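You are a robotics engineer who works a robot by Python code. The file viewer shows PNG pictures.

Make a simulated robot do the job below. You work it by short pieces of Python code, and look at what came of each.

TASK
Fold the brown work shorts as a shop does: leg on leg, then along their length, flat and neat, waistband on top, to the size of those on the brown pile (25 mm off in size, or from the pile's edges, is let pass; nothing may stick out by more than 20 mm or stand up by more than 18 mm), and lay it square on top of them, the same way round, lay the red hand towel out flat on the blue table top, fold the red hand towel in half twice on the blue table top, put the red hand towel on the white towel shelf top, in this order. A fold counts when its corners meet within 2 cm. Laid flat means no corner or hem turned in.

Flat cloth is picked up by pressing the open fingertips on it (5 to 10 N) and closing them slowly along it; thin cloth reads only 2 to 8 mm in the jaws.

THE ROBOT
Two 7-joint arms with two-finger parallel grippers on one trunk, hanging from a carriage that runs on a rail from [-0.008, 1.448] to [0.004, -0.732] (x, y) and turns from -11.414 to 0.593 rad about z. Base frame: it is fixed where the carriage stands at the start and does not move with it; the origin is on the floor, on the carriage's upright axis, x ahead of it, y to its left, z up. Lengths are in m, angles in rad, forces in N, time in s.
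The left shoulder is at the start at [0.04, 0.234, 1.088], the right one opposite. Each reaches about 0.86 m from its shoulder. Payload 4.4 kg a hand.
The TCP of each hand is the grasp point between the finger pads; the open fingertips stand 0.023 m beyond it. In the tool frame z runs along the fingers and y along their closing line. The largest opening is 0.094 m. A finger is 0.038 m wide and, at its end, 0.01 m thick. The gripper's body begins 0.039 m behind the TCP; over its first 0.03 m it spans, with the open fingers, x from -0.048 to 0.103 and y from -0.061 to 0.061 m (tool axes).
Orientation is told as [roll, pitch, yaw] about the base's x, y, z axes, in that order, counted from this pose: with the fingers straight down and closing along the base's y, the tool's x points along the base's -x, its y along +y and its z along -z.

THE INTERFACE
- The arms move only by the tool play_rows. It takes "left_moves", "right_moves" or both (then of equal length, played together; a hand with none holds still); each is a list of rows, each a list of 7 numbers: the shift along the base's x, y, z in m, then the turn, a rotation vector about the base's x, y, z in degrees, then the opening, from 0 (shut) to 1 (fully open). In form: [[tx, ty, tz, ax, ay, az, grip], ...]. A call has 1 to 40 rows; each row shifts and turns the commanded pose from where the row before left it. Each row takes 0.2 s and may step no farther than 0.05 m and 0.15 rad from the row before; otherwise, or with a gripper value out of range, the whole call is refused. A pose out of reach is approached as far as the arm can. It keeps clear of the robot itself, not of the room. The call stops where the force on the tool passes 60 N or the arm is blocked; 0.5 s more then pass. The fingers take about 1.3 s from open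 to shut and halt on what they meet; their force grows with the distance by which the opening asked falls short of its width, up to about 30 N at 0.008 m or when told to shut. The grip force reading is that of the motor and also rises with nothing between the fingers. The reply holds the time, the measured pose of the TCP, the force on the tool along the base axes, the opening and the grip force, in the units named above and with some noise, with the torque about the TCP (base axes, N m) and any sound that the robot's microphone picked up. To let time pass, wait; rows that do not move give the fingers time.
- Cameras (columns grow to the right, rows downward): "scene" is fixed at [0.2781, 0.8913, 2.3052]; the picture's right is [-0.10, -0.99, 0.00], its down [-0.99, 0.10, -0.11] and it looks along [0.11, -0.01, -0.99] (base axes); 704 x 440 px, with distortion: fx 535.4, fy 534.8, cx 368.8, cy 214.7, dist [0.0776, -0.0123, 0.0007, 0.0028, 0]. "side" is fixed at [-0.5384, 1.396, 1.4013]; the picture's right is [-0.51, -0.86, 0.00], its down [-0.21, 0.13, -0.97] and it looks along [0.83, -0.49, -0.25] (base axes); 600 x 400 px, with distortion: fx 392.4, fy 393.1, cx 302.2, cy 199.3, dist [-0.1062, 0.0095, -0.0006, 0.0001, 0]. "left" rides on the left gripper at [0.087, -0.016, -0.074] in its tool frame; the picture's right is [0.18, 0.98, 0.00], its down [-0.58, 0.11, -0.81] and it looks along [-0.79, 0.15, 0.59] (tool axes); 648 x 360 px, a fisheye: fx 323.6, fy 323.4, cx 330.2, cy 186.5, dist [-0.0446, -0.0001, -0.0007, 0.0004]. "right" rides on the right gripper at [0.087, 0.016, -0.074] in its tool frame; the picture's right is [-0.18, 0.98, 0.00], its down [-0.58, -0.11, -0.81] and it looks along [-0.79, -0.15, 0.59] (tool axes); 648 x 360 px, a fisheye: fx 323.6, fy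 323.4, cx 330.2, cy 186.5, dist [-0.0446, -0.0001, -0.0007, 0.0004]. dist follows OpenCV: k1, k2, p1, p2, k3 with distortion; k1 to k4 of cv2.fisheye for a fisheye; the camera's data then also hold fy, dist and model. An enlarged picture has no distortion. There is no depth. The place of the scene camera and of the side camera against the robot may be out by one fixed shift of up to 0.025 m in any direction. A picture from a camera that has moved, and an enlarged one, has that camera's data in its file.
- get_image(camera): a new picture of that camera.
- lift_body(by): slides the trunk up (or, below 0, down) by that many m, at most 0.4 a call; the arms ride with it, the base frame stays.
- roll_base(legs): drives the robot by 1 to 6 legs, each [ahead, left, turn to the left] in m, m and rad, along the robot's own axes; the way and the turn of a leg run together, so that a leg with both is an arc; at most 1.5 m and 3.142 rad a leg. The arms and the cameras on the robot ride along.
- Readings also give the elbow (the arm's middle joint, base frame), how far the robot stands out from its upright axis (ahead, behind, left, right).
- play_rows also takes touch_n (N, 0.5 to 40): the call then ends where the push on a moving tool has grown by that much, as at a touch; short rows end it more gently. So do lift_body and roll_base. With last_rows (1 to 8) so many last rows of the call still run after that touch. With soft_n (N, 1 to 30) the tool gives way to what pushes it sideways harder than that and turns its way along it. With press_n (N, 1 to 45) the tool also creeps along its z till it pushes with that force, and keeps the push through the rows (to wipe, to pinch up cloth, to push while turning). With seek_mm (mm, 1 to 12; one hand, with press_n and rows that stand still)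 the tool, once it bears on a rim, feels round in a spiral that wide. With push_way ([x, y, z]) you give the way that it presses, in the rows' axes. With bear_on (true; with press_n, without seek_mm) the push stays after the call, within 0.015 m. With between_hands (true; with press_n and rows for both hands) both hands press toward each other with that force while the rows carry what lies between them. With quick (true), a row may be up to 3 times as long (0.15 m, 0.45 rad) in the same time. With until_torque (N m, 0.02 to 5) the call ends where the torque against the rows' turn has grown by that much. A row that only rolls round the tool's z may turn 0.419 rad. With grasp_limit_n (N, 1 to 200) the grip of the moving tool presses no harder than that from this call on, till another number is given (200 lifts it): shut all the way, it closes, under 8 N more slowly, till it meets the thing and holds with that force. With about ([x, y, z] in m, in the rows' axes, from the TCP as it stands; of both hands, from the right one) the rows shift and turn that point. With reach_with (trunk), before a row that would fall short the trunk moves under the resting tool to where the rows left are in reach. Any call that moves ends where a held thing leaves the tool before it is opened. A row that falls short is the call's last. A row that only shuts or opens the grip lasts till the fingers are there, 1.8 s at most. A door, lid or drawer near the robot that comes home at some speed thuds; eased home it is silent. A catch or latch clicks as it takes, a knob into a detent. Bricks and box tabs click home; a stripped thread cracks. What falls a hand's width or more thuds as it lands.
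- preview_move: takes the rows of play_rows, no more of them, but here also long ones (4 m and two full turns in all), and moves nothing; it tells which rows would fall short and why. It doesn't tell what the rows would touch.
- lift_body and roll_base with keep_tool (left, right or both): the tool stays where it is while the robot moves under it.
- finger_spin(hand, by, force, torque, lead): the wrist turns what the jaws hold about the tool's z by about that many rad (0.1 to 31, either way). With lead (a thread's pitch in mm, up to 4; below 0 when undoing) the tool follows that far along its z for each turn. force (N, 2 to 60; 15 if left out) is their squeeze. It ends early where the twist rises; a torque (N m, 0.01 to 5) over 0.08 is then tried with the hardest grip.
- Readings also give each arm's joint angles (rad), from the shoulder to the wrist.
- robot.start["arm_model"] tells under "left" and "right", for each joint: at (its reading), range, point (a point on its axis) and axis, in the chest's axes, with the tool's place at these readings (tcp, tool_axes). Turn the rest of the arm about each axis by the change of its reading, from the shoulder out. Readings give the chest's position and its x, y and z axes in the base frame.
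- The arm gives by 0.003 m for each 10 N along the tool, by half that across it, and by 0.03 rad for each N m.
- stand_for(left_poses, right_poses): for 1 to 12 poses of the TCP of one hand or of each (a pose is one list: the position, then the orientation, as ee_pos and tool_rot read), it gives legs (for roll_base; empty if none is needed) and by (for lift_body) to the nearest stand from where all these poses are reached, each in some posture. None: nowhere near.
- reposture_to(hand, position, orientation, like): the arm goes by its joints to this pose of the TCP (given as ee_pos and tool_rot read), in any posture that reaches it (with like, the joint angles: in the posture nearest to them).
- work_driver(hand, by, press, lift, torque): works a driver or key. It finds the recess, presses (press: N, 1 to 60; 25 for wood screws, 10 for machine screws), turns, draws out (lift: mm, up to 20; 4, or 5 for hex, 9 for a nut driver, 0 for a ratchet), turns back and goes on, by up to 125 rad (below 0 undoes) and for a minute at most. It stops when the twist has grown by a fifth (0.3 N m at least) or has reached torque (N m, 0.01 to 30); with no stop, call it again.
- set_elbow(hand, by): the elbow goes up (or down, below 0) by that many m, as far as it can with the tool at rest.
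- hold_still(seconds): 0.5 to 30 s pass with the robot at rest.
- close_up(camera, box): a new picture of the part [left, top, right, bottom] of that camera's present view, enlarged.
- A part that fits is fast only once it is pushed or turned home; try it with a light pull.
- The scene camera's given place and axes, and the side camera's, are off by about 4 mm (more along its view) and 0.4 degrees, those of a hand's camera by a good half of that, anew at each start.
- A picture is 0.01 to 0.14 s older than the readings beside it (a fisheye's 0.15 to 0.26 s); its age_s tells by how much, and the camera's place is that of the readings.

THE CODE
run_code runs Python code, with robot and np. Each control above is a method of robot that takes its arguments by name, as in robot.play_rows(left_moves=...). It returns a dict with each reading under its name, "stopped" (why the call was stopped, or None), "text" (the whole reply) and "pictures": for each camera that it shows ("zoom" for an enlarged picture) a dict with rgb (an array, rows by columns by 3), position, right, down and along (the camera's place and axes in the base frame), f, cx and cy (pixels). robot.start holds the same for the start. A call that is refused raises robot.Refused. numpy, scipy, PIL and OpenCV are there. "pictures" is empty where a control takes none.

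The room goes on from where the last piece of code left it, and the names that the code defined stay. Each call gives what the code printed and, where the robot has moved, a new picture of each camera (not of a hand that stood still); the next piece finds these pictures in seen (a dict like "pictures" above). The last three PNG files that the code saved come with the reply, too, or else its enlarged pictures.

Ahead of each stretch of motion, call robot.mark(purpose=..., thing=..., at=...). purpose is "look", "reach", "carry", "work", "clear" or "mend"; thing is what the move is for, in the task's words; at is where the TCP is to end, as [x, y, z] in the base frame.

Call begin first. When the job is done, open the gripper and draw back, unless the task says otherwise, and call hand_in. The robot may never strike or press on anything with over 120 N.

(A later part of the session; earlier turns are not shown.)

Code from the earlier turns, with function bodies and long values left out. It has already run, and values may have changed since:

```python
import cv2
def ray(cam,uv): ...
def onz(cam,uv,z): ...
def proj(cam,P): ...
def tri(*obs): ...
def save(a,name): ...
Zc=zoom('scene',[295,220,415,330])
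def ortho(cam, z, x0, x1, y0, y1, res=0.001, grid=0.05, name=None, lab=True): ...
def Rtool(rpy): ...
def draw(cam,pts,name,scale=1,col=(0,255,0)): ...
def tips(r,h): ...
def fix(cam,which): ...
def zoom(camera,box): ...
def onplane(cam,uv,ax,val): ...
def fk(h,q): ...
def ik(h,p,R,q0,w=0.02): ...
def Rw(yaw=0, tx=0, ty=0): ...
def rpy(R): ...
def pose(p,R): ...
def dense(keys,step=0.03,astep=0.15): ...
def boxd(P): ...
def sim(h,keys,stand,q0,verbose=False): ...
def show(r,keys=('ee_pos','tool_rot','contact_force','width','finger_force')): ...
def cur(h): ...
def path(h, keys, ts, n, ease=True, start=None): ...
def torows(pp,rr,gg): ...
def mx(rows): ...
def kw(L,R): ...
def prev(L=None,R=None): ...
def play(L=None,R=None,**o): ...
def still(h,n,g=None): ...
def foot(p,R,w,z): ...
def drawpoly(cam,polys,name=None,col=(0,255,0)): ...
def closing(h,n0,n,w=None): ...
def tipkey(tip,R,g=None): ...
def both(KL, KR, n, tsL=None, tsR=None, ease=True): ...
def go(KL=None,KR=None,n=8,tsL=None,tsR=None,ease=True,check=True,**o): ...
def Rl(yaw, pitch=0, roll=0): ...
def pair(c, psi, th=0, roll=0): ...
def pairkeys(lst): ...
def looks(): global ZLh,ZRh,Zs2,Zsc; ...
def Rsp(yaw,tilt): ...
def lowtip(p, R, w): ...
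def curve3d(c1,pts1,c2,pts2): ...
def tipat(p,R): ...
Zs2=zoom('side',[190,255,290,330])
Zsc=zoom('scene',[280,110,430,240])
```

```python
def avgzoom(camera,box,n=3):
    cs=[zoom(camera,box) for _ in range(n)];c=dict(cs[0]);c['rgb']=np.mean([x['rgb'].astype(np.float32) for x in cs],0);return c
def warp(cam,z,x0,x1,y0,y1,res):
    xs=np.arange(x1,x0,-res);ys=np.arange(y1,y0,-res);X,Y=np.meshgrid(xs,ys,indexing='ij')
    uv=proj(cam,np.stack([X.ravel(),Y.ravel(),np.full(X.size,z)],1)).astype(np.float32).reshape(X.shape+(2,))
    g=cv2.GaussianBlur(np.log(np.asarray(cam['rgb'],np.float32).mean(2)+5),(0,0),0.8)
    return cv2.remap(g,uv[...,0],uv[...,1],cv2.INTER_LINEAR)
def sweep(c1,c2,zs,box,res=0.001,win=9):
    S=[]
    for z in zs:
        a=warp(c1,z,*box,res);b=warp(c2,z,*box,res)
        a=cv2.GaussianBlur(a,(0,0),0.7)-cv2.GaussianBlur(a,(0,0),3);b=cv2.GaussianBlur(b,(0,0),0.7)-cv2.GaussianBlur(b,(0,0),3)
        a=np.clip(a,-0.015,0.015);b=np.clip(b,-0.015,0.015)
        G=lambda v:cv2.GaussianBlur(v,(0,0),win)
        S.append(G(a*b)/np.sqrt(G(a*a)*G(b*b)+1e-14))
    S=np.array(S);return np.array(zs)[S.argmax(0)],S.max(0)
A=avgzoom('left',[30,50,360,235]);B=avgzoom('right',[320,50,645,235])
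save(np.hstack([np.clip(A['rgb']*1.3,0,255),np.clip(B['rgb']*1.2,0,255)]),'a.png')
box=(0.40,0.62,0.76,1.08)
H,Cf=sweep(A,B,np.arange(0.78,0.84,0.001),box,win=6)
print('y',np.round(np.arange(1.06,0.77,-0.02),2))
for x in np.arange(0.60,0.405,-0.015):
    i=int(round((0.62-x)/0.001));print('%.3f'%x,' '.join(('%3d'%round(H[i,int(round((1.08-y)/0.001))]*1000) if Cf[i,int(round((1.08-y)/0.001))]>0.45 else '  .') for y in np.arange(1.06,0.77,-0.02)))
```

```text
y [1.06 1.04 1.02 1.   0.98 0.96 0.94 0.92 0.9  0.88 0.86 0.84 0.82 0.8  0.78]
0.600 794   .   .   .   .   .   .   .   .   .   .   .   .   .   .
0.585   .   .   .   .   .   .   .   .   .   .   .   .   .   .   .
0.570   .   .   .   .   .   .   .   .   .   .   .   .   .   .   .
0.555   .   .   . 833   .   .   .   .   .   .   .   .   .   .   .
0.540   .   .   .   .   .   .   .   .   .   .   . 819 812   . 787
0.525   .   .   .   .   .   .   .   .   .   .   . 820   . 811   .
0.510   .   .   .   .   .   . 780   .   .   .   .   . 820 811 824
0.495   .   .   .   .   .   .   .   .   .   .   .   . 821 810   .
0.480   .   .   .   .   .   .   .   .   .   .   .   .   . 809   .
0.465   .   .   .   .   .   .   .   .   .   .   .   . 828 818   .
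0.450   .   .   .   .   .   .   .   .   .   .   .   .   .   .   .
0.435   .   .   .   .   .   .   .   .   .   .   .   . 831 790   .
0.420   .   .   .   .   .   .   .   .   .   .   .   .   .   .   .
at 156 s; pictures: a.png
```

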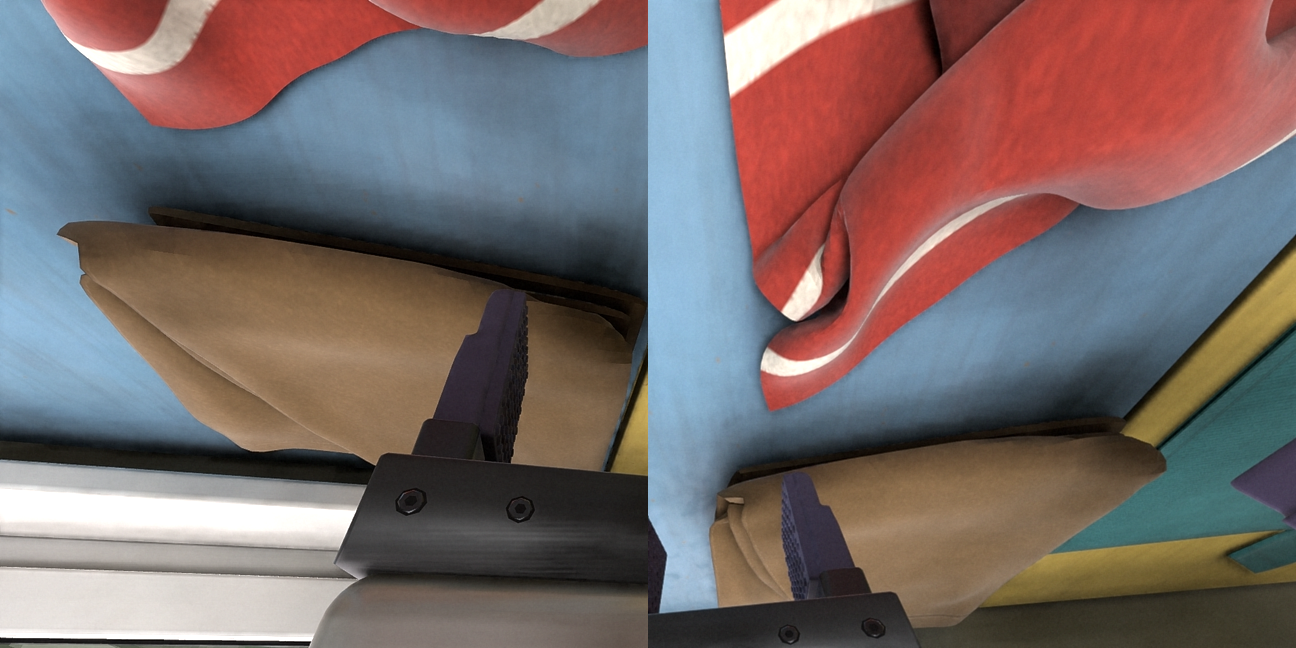

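```python
A2=avgzoom('right',[305,55,425,215],2);save(np.clip(A2['rgb']*1.2,0,255),'a.png')
B2=avgzoom('left',[25,60,145,215],2);save(np.clip(B2['rgb']*1.4,0,255),'b.png')
C2=avgzoom('side',[215,280,300,328],2);save(np.clip(C2['rgb']*1.7,0,255),'c.png')
```

```text
at 156 s; pictures: a.png, b.png, c.png
```

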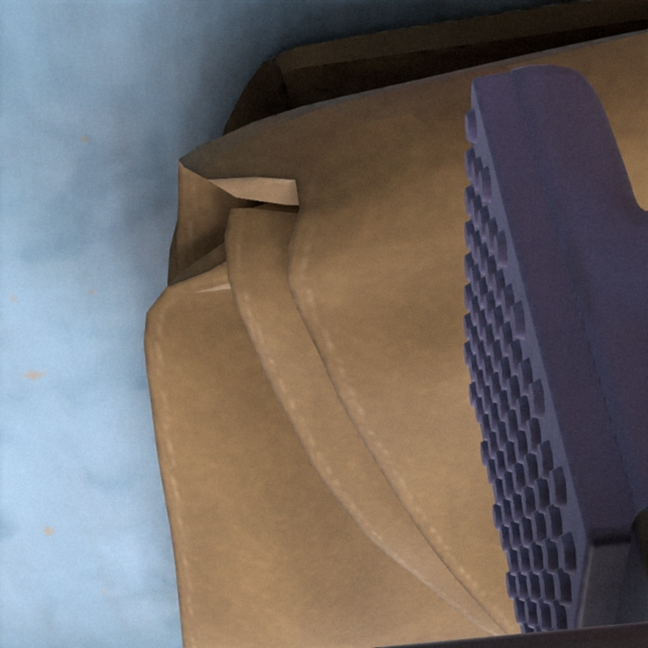

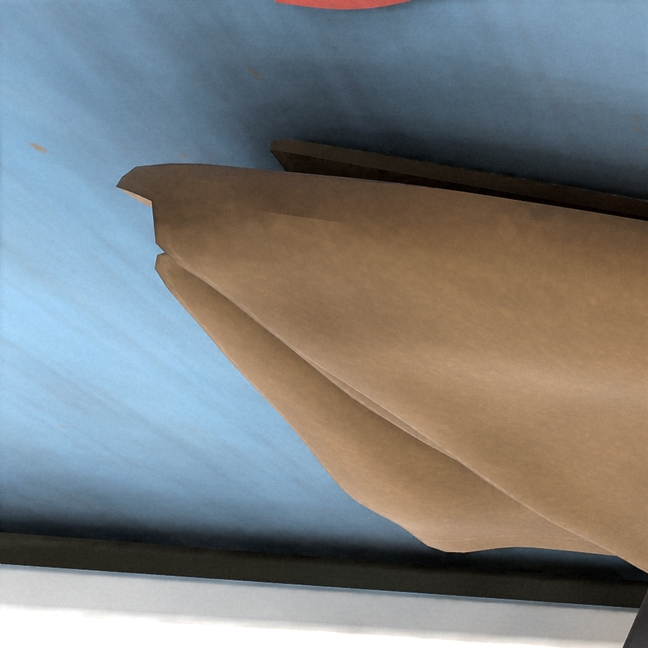

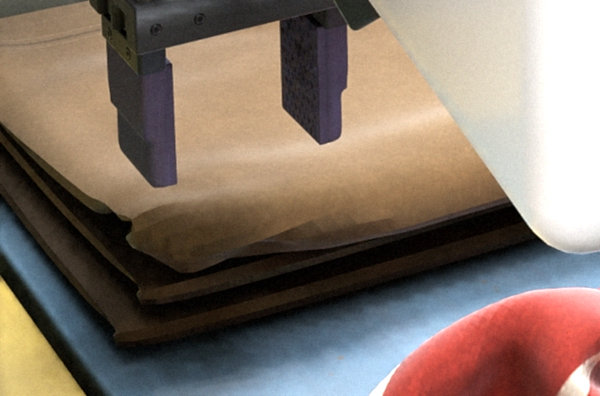

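```python
print('outer leg hem-side corner',tri((A2,(179,161)),(B2,(117,186))))
print('outer leg apex top',tri((A2,(296,180)),(B2,(152,200))),tri((A2,(298,207)),(B2,(155,244))))
print('inner leg apex',tri((A2,(230,209)),(B2,(158,255))))
print('pile low corner',tri((A2,(275,55)),(B2,(273,141))))
print('top seam\n',curve3d(A2,[(289,275),(310,335),(350,415),(400,495),(460,570)],B2,[(155,244),(175,258),(230,302),(300,353),(380,412),(460,462),(560,520),(645,570)]))
print('low seam\n',curve3d(A2,[(226,240),(235,300),(265,370),(315,465),(375,540)],B2,[(158,255),(156,268),(200,325),(270,403),(345,490),(425,543)]))
```

```text
outer leg hem-side corner (array([0.4271, 0.7813, 0.7986]), [0.005, 0.005])
outer leg apex top (array([0.4236, 0.8014, 0.8102]), [0.003, 0.003]) (array([0.4287, 0.8016, 0.8165]), [0.0065, 0.0065])
inner leg apex (array([0.4361, 0.7899, 0.8089]), [0.0089, 0.0089])
pile low corner (array([0.4272, 0.7993, 0.7674]), [0.0034, 0.0034])
top seam
 [[0.4352 0.7984 0.8173 0.0011]
 [0.4476 0.8006 0.8178 0.0001]
 [0.4703 0.8061 0.8178 0.    ]
 [0.495  0.8146 0.8191 0.0001]
 [0.5249 0.8269 0.819  0.0001]]
low seam
 [[0.4396 0.7879 0.8087 0.0064]
 [0.4441 0.7878 0.8116 0.0011]
 [0.4527 0.7917 0.8201 0.0001]
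 [0.471  0.7986 0.8287 0.    ]
 [0.4844 0.8083 0.838  0.0002]]
at 156 s; pictures: none, as the robot has not moved
```

```python
Zcf=fix(Zc,'scene')
ortho(Zcf,0.765,0.10,0.43,0.77,1.10,res=0.0004,name='a.png')
T2=zoom('side',[245,303,360,375]);save(np.clip(T2['rgb']*1.2,0,255),'b.png')
def lookat(camera,cam,P,half):
    u,v=proj(cam,P)[0];return u,v
print(lookat('left',seen['left'],[0.27,0.93,0.77],0),lookat('right',seen['right'],[0.27,0.93,0.77],0))
T3=zoom('right',[330,0,648,60]);T4=zoom('left',[0,0,320,60]);save(np.hstack([T3['rgb'],T4['rgb']]),'c.png')
```

```text
(np.float64(179.34596459282608), np.float64(-138.93528882797432)) (np.float64(522.0408661302308), np.float64(-126.6181707215431))
at 156 s; pictures: a.png, b.png, c.png
```

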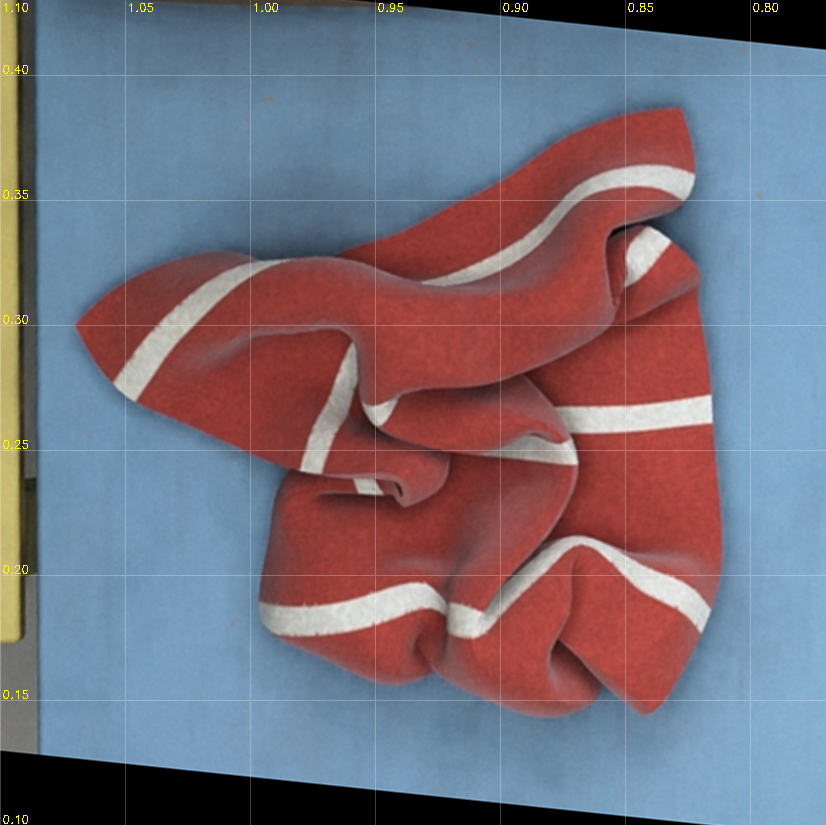

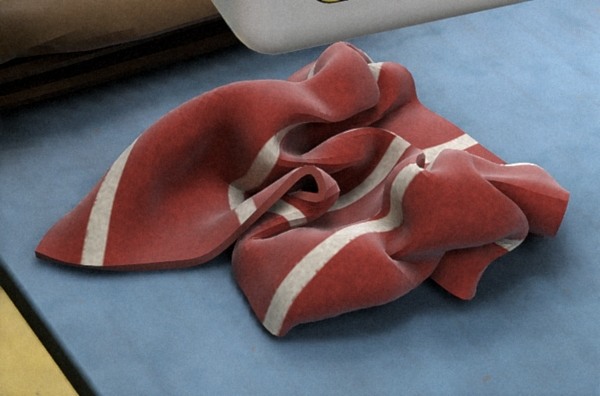

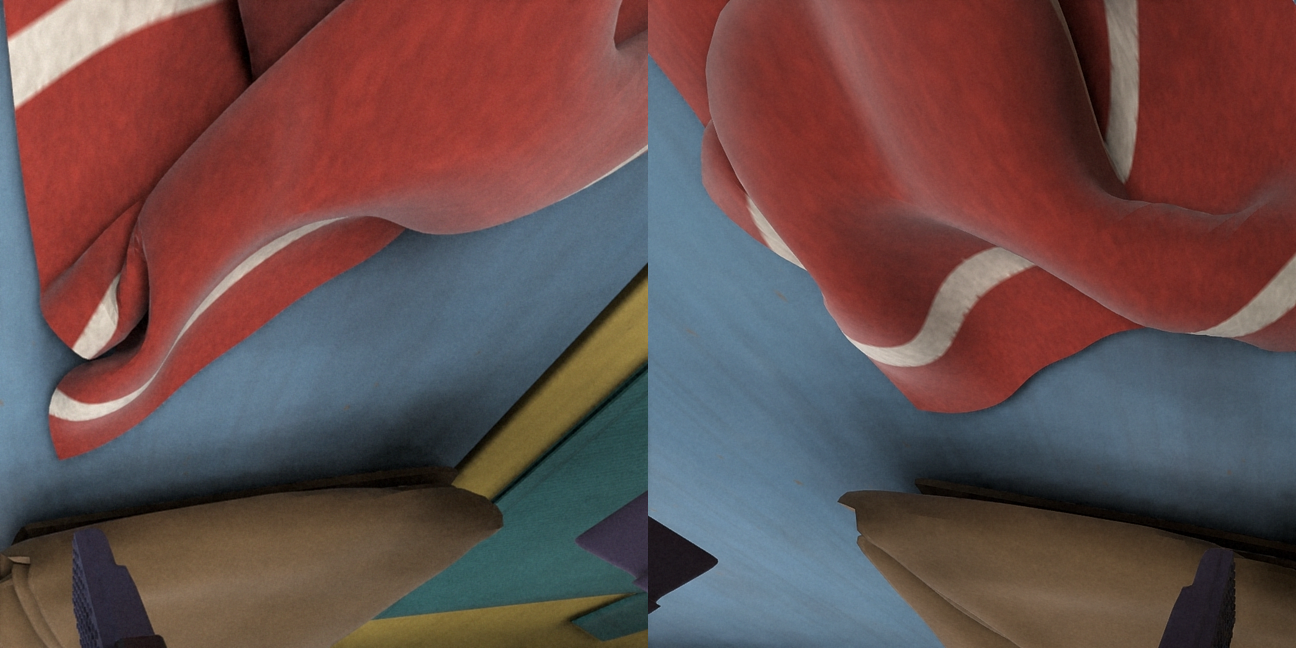

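```python
A=avgzoom('left',[40,60,350,225],6);B=avgzoom('right',[330,55,645,225],6);C=avgzoom('scene',[298,160,412,230],6)
def sweep2(c1,c2,zs,box,res=0.001,win=8,s1=1.3,s2=5,slopes=(0,)):
    best=None
    x0,x1,y0,y1=box;xs=np.arange(x1,x0,-res);ys=np.arange(y1,y0,-res);X,Y=np.meshgrid(xs,ys,indexing='ij')
    gs=[np.log(np.asarray(c['rgb'],np.float32).mean(2)+5) for c in(c1,c2)]
    gs=[cv2.GaussianBlur(g,(0,0),0.7) for g in gs]
    for sl in slopes:
      rng=np.arange(zs[0]-abs(sl)*(x1-x0)/2,zs[-1]+abs(sl)*(x1-x0)/2,0.001)
      for z in rng:
        Zp=z+sl*(X-(x0+x1)/2);o=[]
        for c,g in zip((c1,c2),gs):
            uv=proj(c,np.stack([X.ravel(),Y.ravel(),Zp.ravel()],1)).astype(np.float32).reshape(X.shape+(2,))
            a=cv2.remap(g,uv[...,0],uv[...,1],cv2.INTER_LINEAR)
            a=cv2.GaussianBlur(a,(0,0),s1);a=a-cv2.GaussianBlur(a,(0,0),s2);a=a-cv2.GaussianBlur(a,(0,0),s2);o.append(np.clip(a,-0.008,0.008))
        a,b=o;G=lambda v:cv2.GaussianBlur(v,(0,0),win)
        s=G(a*b)/np.sqrt(G(a*a)*G(b*b)+1e-14);s[(Zp<zs[0])|(Zp>zs[-1])]=-1
        if best is None:best=s.copy();H=Zp.copy()
        m=s>best;best[m]=s[m];H[m]=Zp[m]
    return H,best
def table(H,Cf,box,th=0.5):
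    print('  y  ',' '.join('%3d'%round(y*100) for y in np.arange(1.06,0.77,-0.02)))
    for x in np.arange(box[1]-0.01,0.415,-0.012):
        i=int(round((box[1]-x)/0.001));print('%.3f'%x,' '.join(('%3d'%round(H[i,int(round((box[3]-y)/0.001))]*1000) if Cf[i,int(round((box[3]-y)/0.001))]>th else '  .') for y in np.arange(1.06,0.77,-0.02)))
box=(0.405,0.56,0.76,1.08)
for c1,c2 in((B,C),(A,C)):
    H,Cf=sweep2(c1,c2,(0.792,0.835),box,slopes=(-0.15,0,0.3));table(H,Cf,box,0.45)
```

```text
y   106 104 102 100  98  96  94  92  90  88  86  84  82  80  78
0.550   .   . 811 806 806 804   .   .   .   .   . 810 802 804 812
0.538 805   .   . 808 806 804 804   .   .   .   .   . 805 804   .
0.526 805 811 811 808 806 804 804   .   .   .   .   . 809 806   .
0.514 806 811 810 808 805 804 804   .   .   .   .   . 811 807   .
0.502 806 812   . 808 805 804 804   .   .   .   .   .   . 808   .
0.490   . 814   . 809 806 806 805 805   .   .   .   .   . 810   .
0.478   . 814   . 812   .   .   . 807   .   .   .   .   . 812   .
0.466   . 817 815 814   .   . 812   .   .   .   .   .   . 811   .
0.454   .   . 816 816 816 816 814   .   .   .   .   .   . 812   .
0.442   .   .   .   . 817   . 814 813 812   .   .   .   .   .   .
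0.430   .   .   .   .   .   . 813 813   .   .   .   .   .   .   .
0.418   .   .   .   .   .   .   .   .   .   .   .   .   .   .   .
  y   106 104 102 100  98  96  94  92  90  88  86  84  82  80  78
0.550 813 818   .   .   .   .   .   . 834 812 816 819 810 799 798
0.538 808 819   .   .   .   .   . 819 812 812 814 816 818 809 799
0.526 806 820   .   .   .   .   .   . 812 812   . 817 818 810 813
0.514 805 819   .   .   .   .   .   .   . 812   . 817 818 810   .
0.502 804 820   .   .   .   .   .   .   .   .   .   . 819 810 811
0.490   . 822   .   .   .   .   .   .   . 821   .   . 819 809 810
0.478   . 825   .   .   .   .   .   .   .   .   .   . 819 819 799
0.466   . 825   .   .   .   .   .   .   .   . 827   . 819 818   .
0.454   . 825 822   .   .   .   .   .   . 820 822 819 818   .   .
0.442   .   .   .   .   .   . 822   .   . 820 819   .   .   .   .
0.430   .   .   .   .   .   .   .   .   . 819 793   .   . 825   .
0.418   .   .   .   . 804 799 797 796 797 793 792 818   .   .   .
at 156 s; pictures: 312_zoom.png, 313_zoom.png, 314_zoom.png
```

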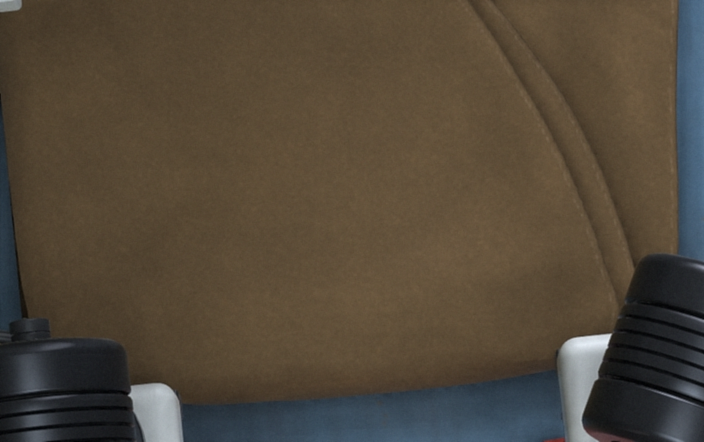

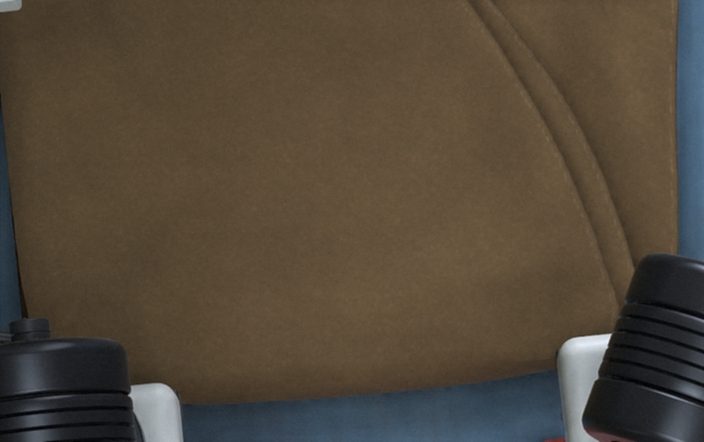

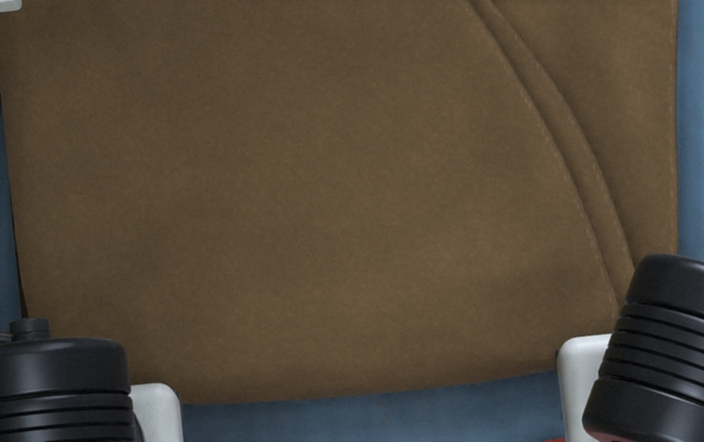

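```python
Ts=avgzoom('scene',[300,222,410,322],2);save(Ts['rgb'],'a.png')
T2=avgzoom('side',[245,303,345,365],2);save(np.clip(T2['rgb']*1.2,0,255),'b.png')
```

```text
at 156 s; pictures: a.png, b.png
```

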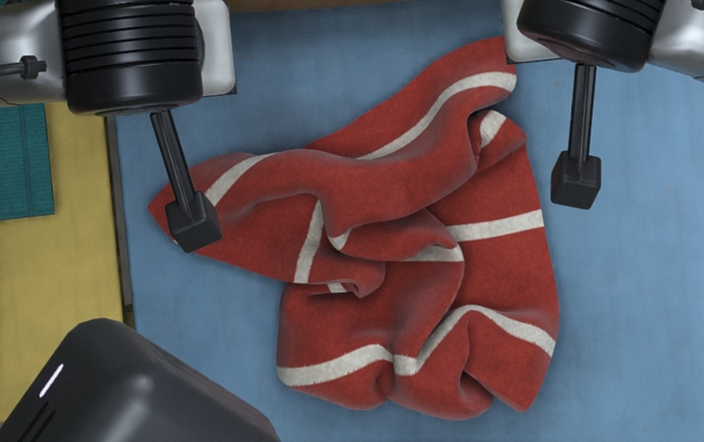

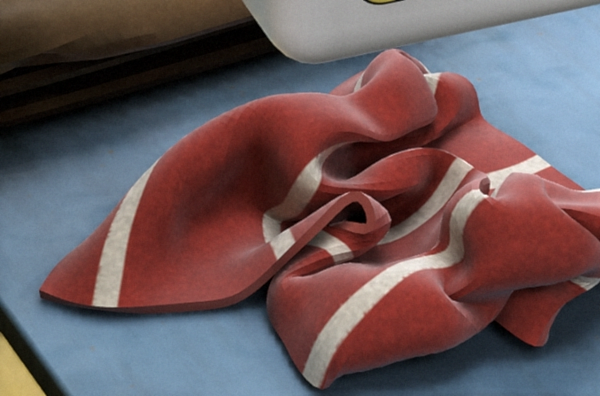

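```python
print('A',tri((T2,(40,291)),(Zcf,(166,198))))
print('stripe A\n',curve3d(T2,[(104,305),(107,280),(115,240),(130,205),(150,172)],Zcf,[(197,231),(213,203),(235,175),(255,158),(275,150)]))
print('end edge A\n',curve3d(T2,[(55,268),(80,243),(105,220),(130,192)],Zcf,[(166,198),(185,172),(210,155),(240,147),(270,146)]))
print('B',tri((T3,(60,459)),(T4,(272,409))),tri((T3,(60,459)),(Zcf,(490,41))))
print('stripe B end',tri((T3,(51,405)),(Zcf,(501,83))))
print('stripe B\n',curve3d(T3,[(75,411),(105,408),(135,393),(170,345),(215,290)],Zcf,[(501,83),(475,80),(450,88),(425,112),(400,137),(360,153)]))
print('end edge B\n',curve3d(T3,[(100,445),(140,420),(200,367),(300,296)],Zcf,[(490,41),(460,47),(425,66),(395,92),(355,120),(320,138)]))
```

```text
A (array([0.2977, 1.0679, 0.7654]), [0.0021, 0.0021])
stripe A
 [[0.2937 1.0364 0.749  0.    ]
 [0.2948 1.0342 0.7605 0.    ]
 [0.3008 1.0269 0.7751 0.    ]
 [0.3122 1.0138 0.7822 0.    ]
 [0.3202 0.9996 0.7903 0.0001]]
end edge A
 [[0.319  1.0494 0.7575 0.0001]
 [0.3265 1.0332 0.7605 0.0001]
 [0.3282 1.0196 0.767  0.0001]
 [0.3283 1.0063 0.7773 0.    ]]
B (array([0.3869, 0.8273, 0.7644]), [0.0031, 0.0031]) (array([0.3866, 0.8275, 0.7574]), [0.0004, 0.0004])
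stripe B end (array([0.3554, 0.823 , 0.7622]), [0.0002, 0.0002])
stripe B
 [[0.3576 0.8352 0.7719 0.0001]
 [0.3569 0.8495 0.7797 0.0001]
 [0.3524 0.863  0.7828 0.0001]
 [0.3398 0.8796 0.7719 0.0002]
 [0.326  0.8971 0.7658 0.0001]]
end edge B
 [[0.3832 0.853  0.757  0.0001]
 [0.3738 0.8758 0.7568 0.0001]
 [0.355  0.9036 0.7558 0.    ]
 [0.3363 0.9401 0.7582 0.    ]]
at 156 s; pictures: none, as the robot has not moved
```

```python
def Rt(yaw,roll=0):
    return Rl(yaw,0,roll)
# tilt so that the outer finger is lowest
RA=Rl(-49,0,-4);RB=Rl(102,0,4)
print((RA@[0,0.016,0.023]),(RB@[0,-0.016,0.023]))
pA=np.array([0.3015,1.0425]);pB=np.array([0.3695,0.847])
robot.mark(purpose='reach',thing='red hand towel',at=[0.301,1.042,0.81])
r=go([([0.32,1.042,0.875],Rl(-35),0.036),(tipat([*pA,0.803],RA),RA,0.033)],[([0.365,0.83,0.885],Rl(75),0.036),(tipat([*pB,0.808],RB),RB,0.033)],15,[0.68,1])
ZLh=zoom('left',[180,0,500,220]);ZRh=zoom('right',[160,0,480,220])
a=drawpoly(ZLh,foot(*cur('left')[:2],0.033,0.762));b=drawpoly(ZRh,foot(*cur('right')[:2],0.033,0.762))
save(np.hstack([a,b]),'c.png')
```

```text
[ 0.0108  0.0094 -0.0241] [ 0.014   0.003  -0.0241]
t 159.6 stopped None
  left [0.3032, 1.0443, 0.8256] [-0.068, 0.007, -0.854] [-2.0, -0.1, 2.4] 0.0335 0.1 q [0.85, 0.654, -1.614, 2.176, 0.874, -1.466, 0.857] el [0.336, 1.374, 1.027]
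  right [0.3713, 0.8474, 0.8312] [0.073, -0.002, 1.777] [-1.7, -1.9, 1.5] 0.0329 0.0 q [1.037, 0.497, -1.641, 1.871, 1.084, -1.447, -0.508] el [0.265, 0.552, 1.06]
  base [-0.0078, 0.9856, -0.157] chest [-0.0054, 0.9852, 1.2372]
   ["left joints allow a turn about the tool's z of: [4.363, -2.793]", "right joints allow a turn about the tool's z of: [4.014, -2.618]"]
at 160 s; pictures: scene, right, left, side, c.png
```

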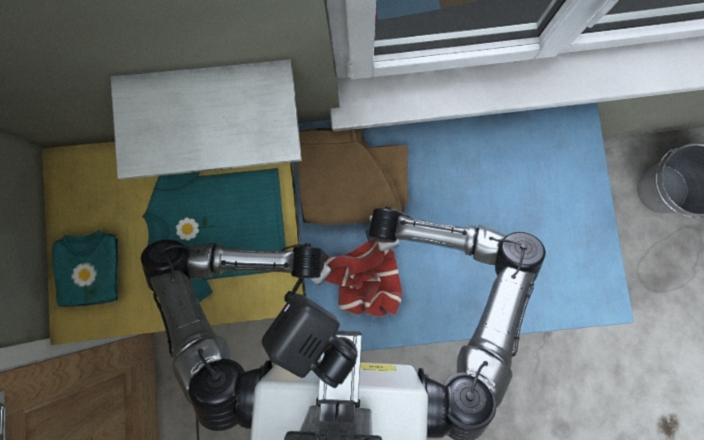

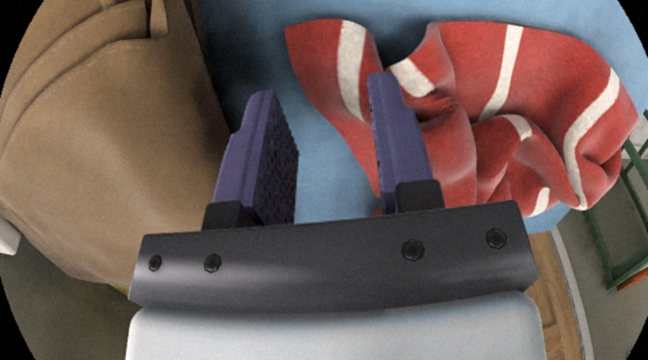

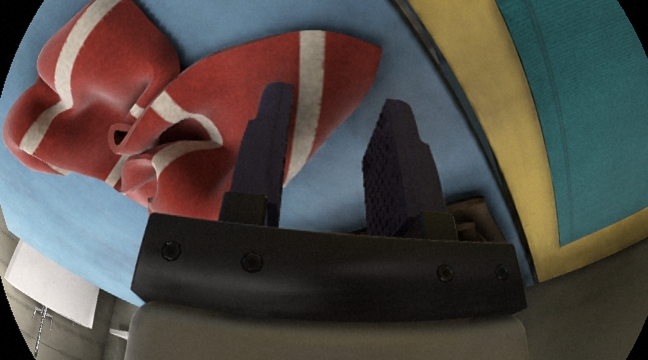

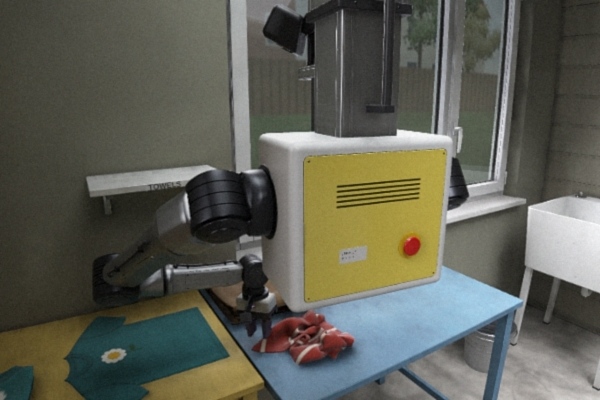

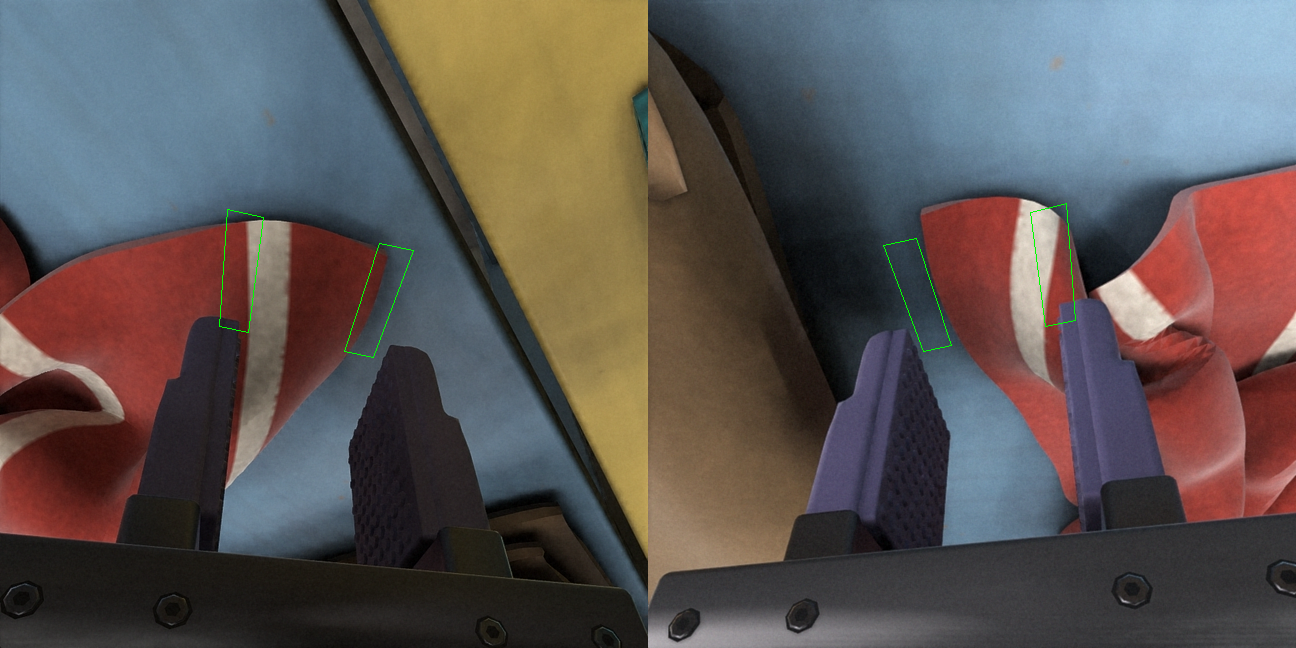

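```python
pA2=pA+0.0025*np.array([0.76,0.65])
r=go([(tipat([*pA2,0.768],RA),RA,0.037)],[(tipat([pB[0]-0.001,pB[1]-0.001,0.768],RB),RB,0.033)],6)
robot.mark(purpose='work',thing='red hand towel',at=[0.305,1.046,0.785])
r=play(closing('left',4,7),closing('right',4,7),press_n=7)
ZLh=zoom('left',[180,0,500,220]);ZRh=zoom('right',[160,0,480,220])
save(np.hstack([ZLh['rgb'],ZRh['rgb']]),'c.png')
```

```text
t 161.1 stopped None
  left [0.3046, 1.0443, 0.7912] [-0.063, 0.002, -0.854] [-1.2, 0.9, 2.2] 0.0374 0.0 q [0.82, 0.641, -1.655, 2.096, 0.819, -1.395, 0.833] el [0.33, 1.371, 1.018]
  right [0.3702, 0.8465, 0.7905] [0.073, 0.0, 1.784] [-1.6, -1.6, 2.8] 0.0331 0.4 q [0.983, 0.478, -1.669, 1.785, 1.033, -1.384, -0.55] el [0.258, 0.56, 1.042]
  base [-0.0078, 0.9856, -0.157] chest [-0.0057, 0.9852, 1.237]
   ["left joints allow a turn about the tool's z of: [4.363, -3.491]", "right joints allow a turn about the tool's z of: [4.538, -2.618]"]
t 170.1 stopped None
  left [0.3046, 1.0432, 0.7861] [-0.073, -0.005, -0.855] [-0.1, -1.0, 7.0] 0.0065 7.6 q [0.808, 0.642, -1.653, 2.084, 0.812, -1.374, 0.822] el [0.327, 1.372, 1.015]
  right [0.3706, 0.8467, 0.7879] [0.072, -0.004, 1.784] [-3.5, -1.2, 7.6] 0.0061 6.4 q [0.977, 0.476, -1.669, 1.78, 1.028, -1.377, -0.552] el [0.257, 0.561, 1.04]
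  base [-0.0078, 0.9856, -0.157] chest [-0.0052, 0.9849, 1.2371]
   ["left joints allow a turn about the tool's z of: [4.363, -3.491]", "right joints allow a turn about the tool's z of: [4.538, -2.618]"]
at 170 s; pictures: scene, right, left, side, c.png
```

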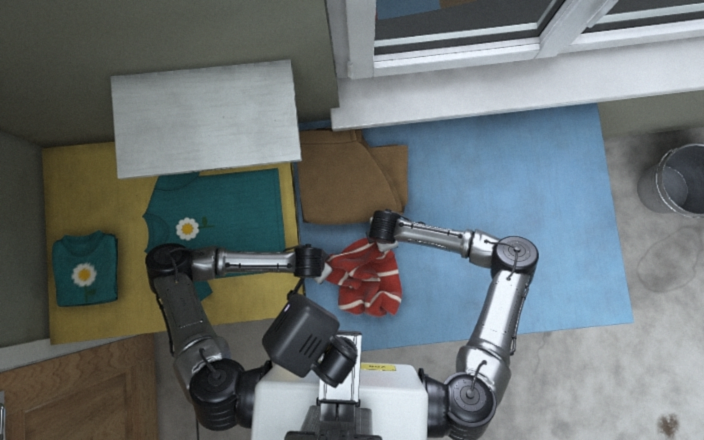

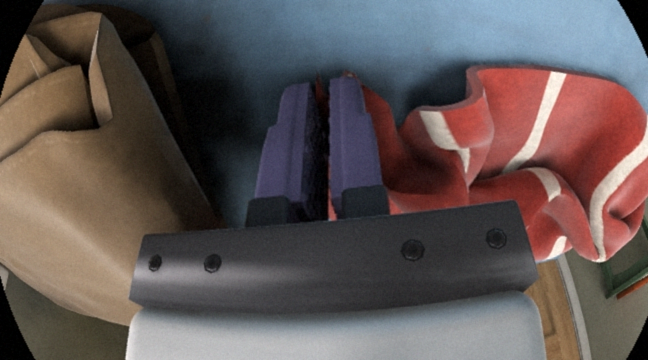

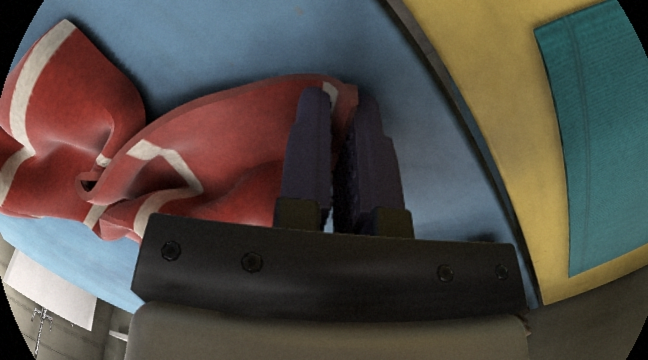

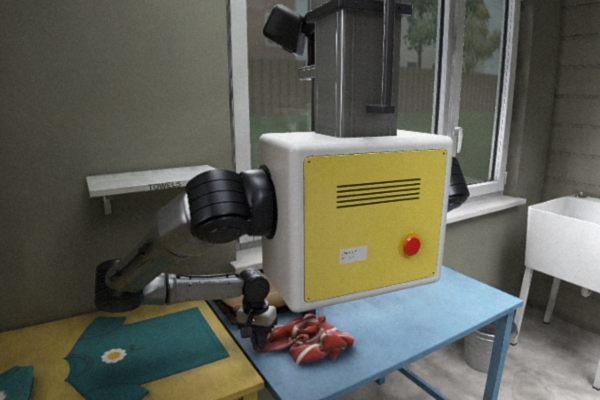

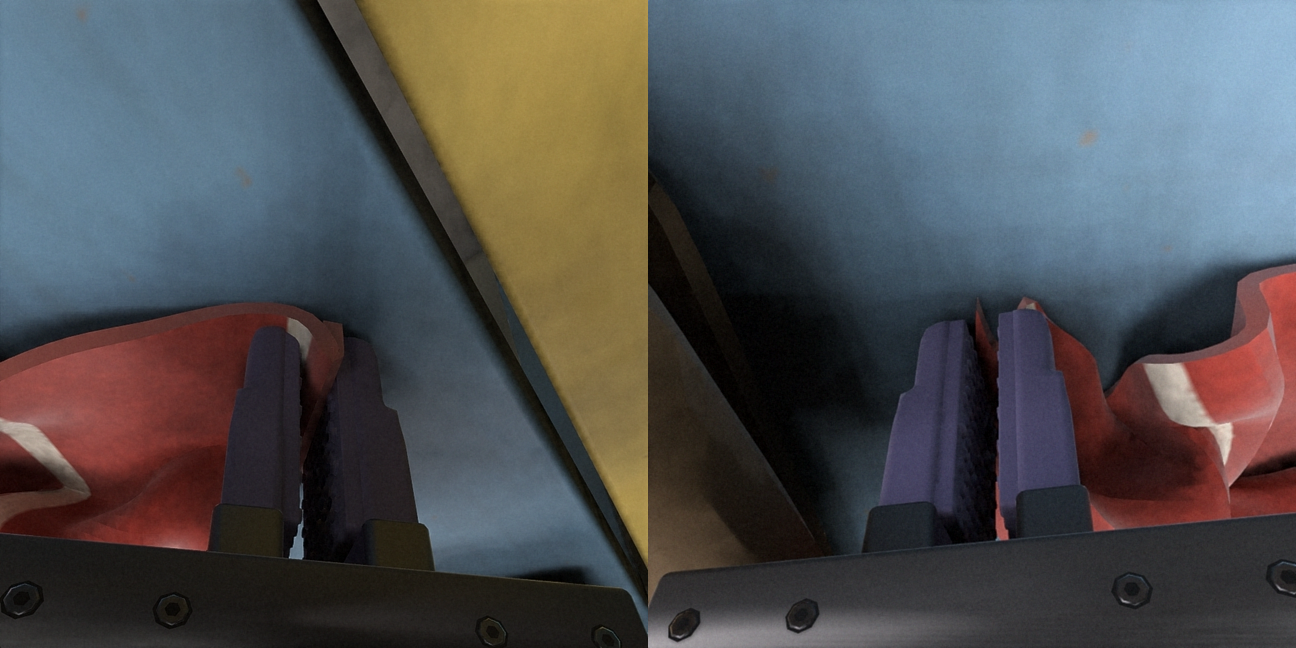

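```python
Zf=avgzoom('right',[0,0,260,330],2);save(np.clip(Zf['rgb']*1.3,0,255),'a.png')
Zg=avgzoom('scene',[290,160,420,240],2);ortho(Zg,0.80,0.38,0.60,0.72,1.12,res=0.0005,name='b.png')
Zf2=avgzoom('right',[20,0,180,150],2);save(np.clip(Zf2['rgb']*1.3,0,255),'c.png')
```

```text
at 170 s; pictures: a.png, b.png, c.png
```

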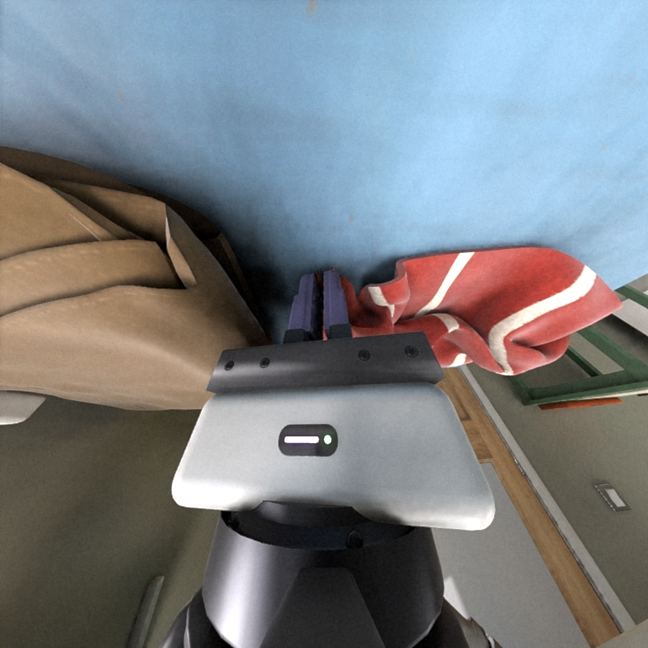

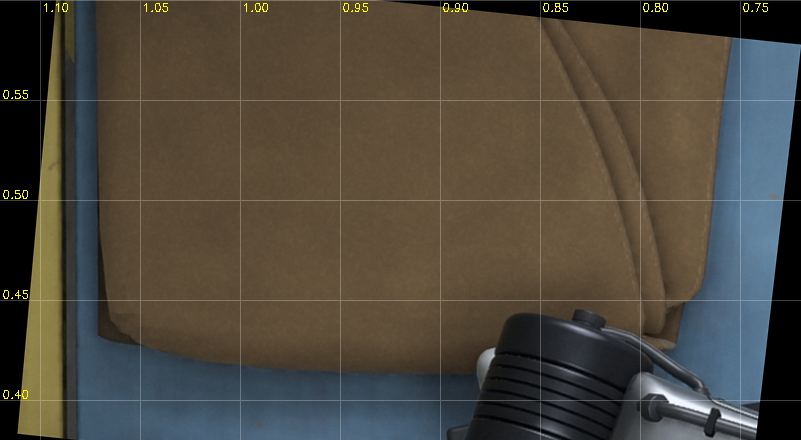

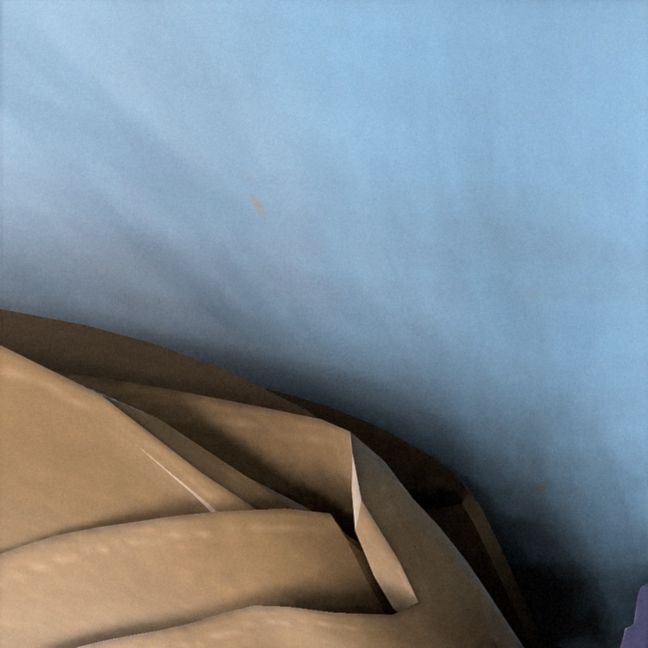

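```python
robot.mark(purpose='carry',thing='red hand towel',at=[0.30,1.06,1.27])
r=go([([0.304,1.045,0.83],Rl(-58)),([0.305,1.06,0.90],Rl(-90))],[([0.36,0.843,0.83],Rl(100)),([0.305,0.81,0.90],Rl(90))],10,[0.35,1])
r=show(robot.lift_body(by=0.37))
Zs2=zoom('side',[170,150,400,390]);save(np.clip(Zs2['rgb']*1.3,0,255),'a.png')
```

```text
t 172.9 stopped stopped in row 10 (right hand): the held thing left the tool; the commanded pose is now the measured one
  left [0.3037, 1.0613, 0.8975] [0.005, 0.007, -1.571] [-0.5, -1.0, 1.2] 0.0061 6.9 q [1.091, 0.684, -1.716, 2.354, 0.988, -1.536, 0.297] el [0.373, 1.378, 1.0909]
  right [0.3045, 0.8096, 0.8977] [-0.002, 0.005, 1.566] [-0.4, -1.3, 0.7] 0.0 21.8 q [1.028, 0.693, -1.574, 2.251, 1.025, -1.567, -0.159] el [0.225, 0.494, 1.079]
  base [-0.0078, 0.9856, -0.157] chest [-0.0056, 0.9852, 1.2376]
   ["left joints allow a turn about the tool's z of: [3.84, -2.967]", "right joints allow a turn about the tool's z of: [3.491, -3.316]", 'stopped in row 10 (right hand): the held thing left the tool; the commanded pose is now the measured one']
t 178.2 stopped None
  left [0.3037, 1.0614, 1.2671] [0.005, 0.007, -1.571] [-1.1, -1.0, -1.7] 0.0061 7.3 q [1.094, 0.684, -1.717, 2.356, 0.99, -1.536, 0.298] el [0.373, 1.378, 1.46]
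  right [0.3046, 0.8096, 1.2674] [-0.002, 0.005, 1.566] [-1.5, -0.9, 0.6] 0.0 21.5 q [1.031, 0.693, -1.576, 2.253, 1.026, -1.567, -0.159] el [0.225, 0.494, 1.448]
  base [-0.0078, 0.9856, -0.157] chest [-0.0055, 0.9852, 1.6068]
at 178 s; pictures: scene, right, left, side, a.png
```

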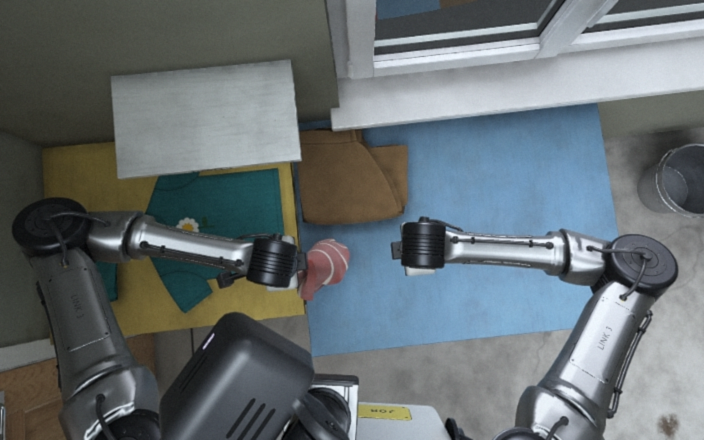

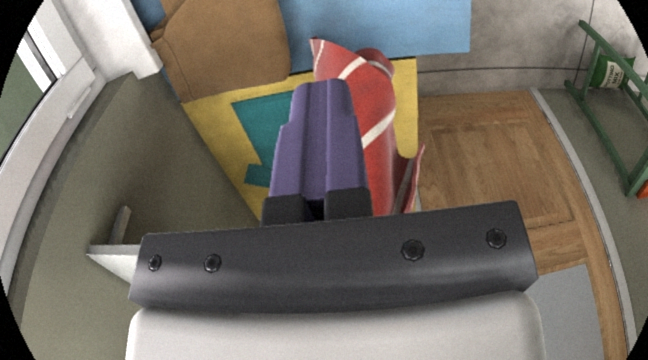

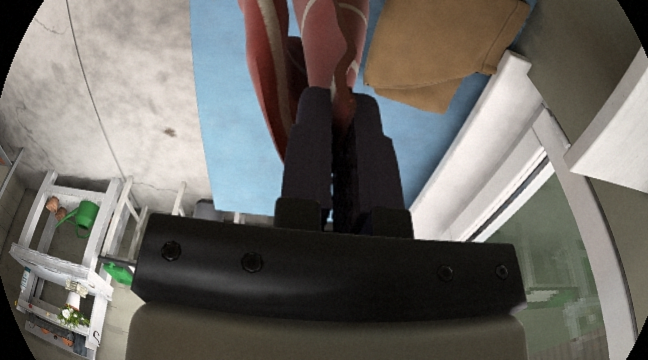

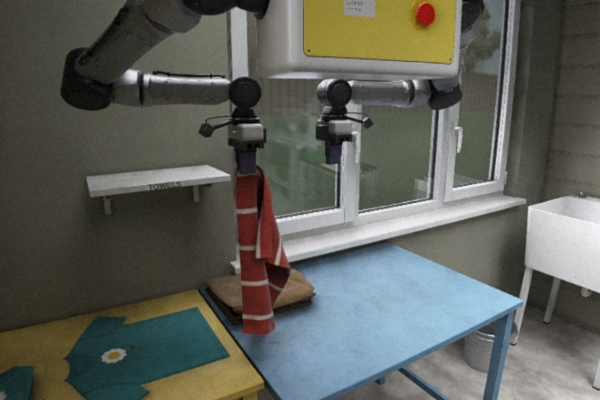

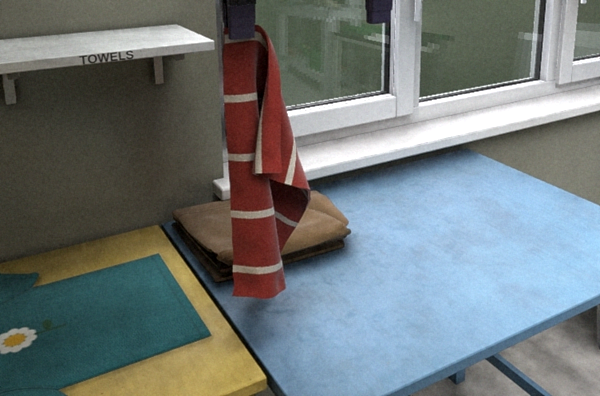

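```python
robot.mark(purpose='mend',thing='red hand towel',at=[0.304,1.061,1.267])
r=play(still('left',3),None,grasp_limit_n=25)
Ta=avgzoom('side',[215,160,315,340],2);save(np.clip(Ta['rgb']*1.4,0,255),'a.png')
Tb=avgzoom('right',[290,20,450,220],2);save(np.clip(Tb['rgb']*1.1,0,255),'b.png')
Tc=avgzoom('scene',[275,220,375,310],2);save(np.clip(Tc['rgb']*1.1,0,255),'c.png')
```

```text
t 178.9 stopped None
  left [0.3036, 1.0614, 1.2672] [0.005, 0.007, -1.569] [-0.5, -0.9, -0.7] 0.005 26.0 q [1.093, 0.684, -1.717, 2.356, 0.99, -1.536, 0.3] el [0.373, 1.378, 1.46]
  right [0.3046, 0.8097, 1.2677] [-0.002, 0.005, 1.566] [-1.4, -0.8, 0.8] 0.0 21.6 q [1.031, 0.693, -1.574, 2.253, 1.026, -1.567, -0.159] el [0.225, 0.494, 1.448]
  base [-0.0078, 0.9856, -0.157] chest [-0.0055, 0.9852, 1.6068]
   ["left joints allow a turn about the tool's z of: [3.84, -2.967]"]
at 180 s; pictures: scene, side, a.png, b.png, c.png
```

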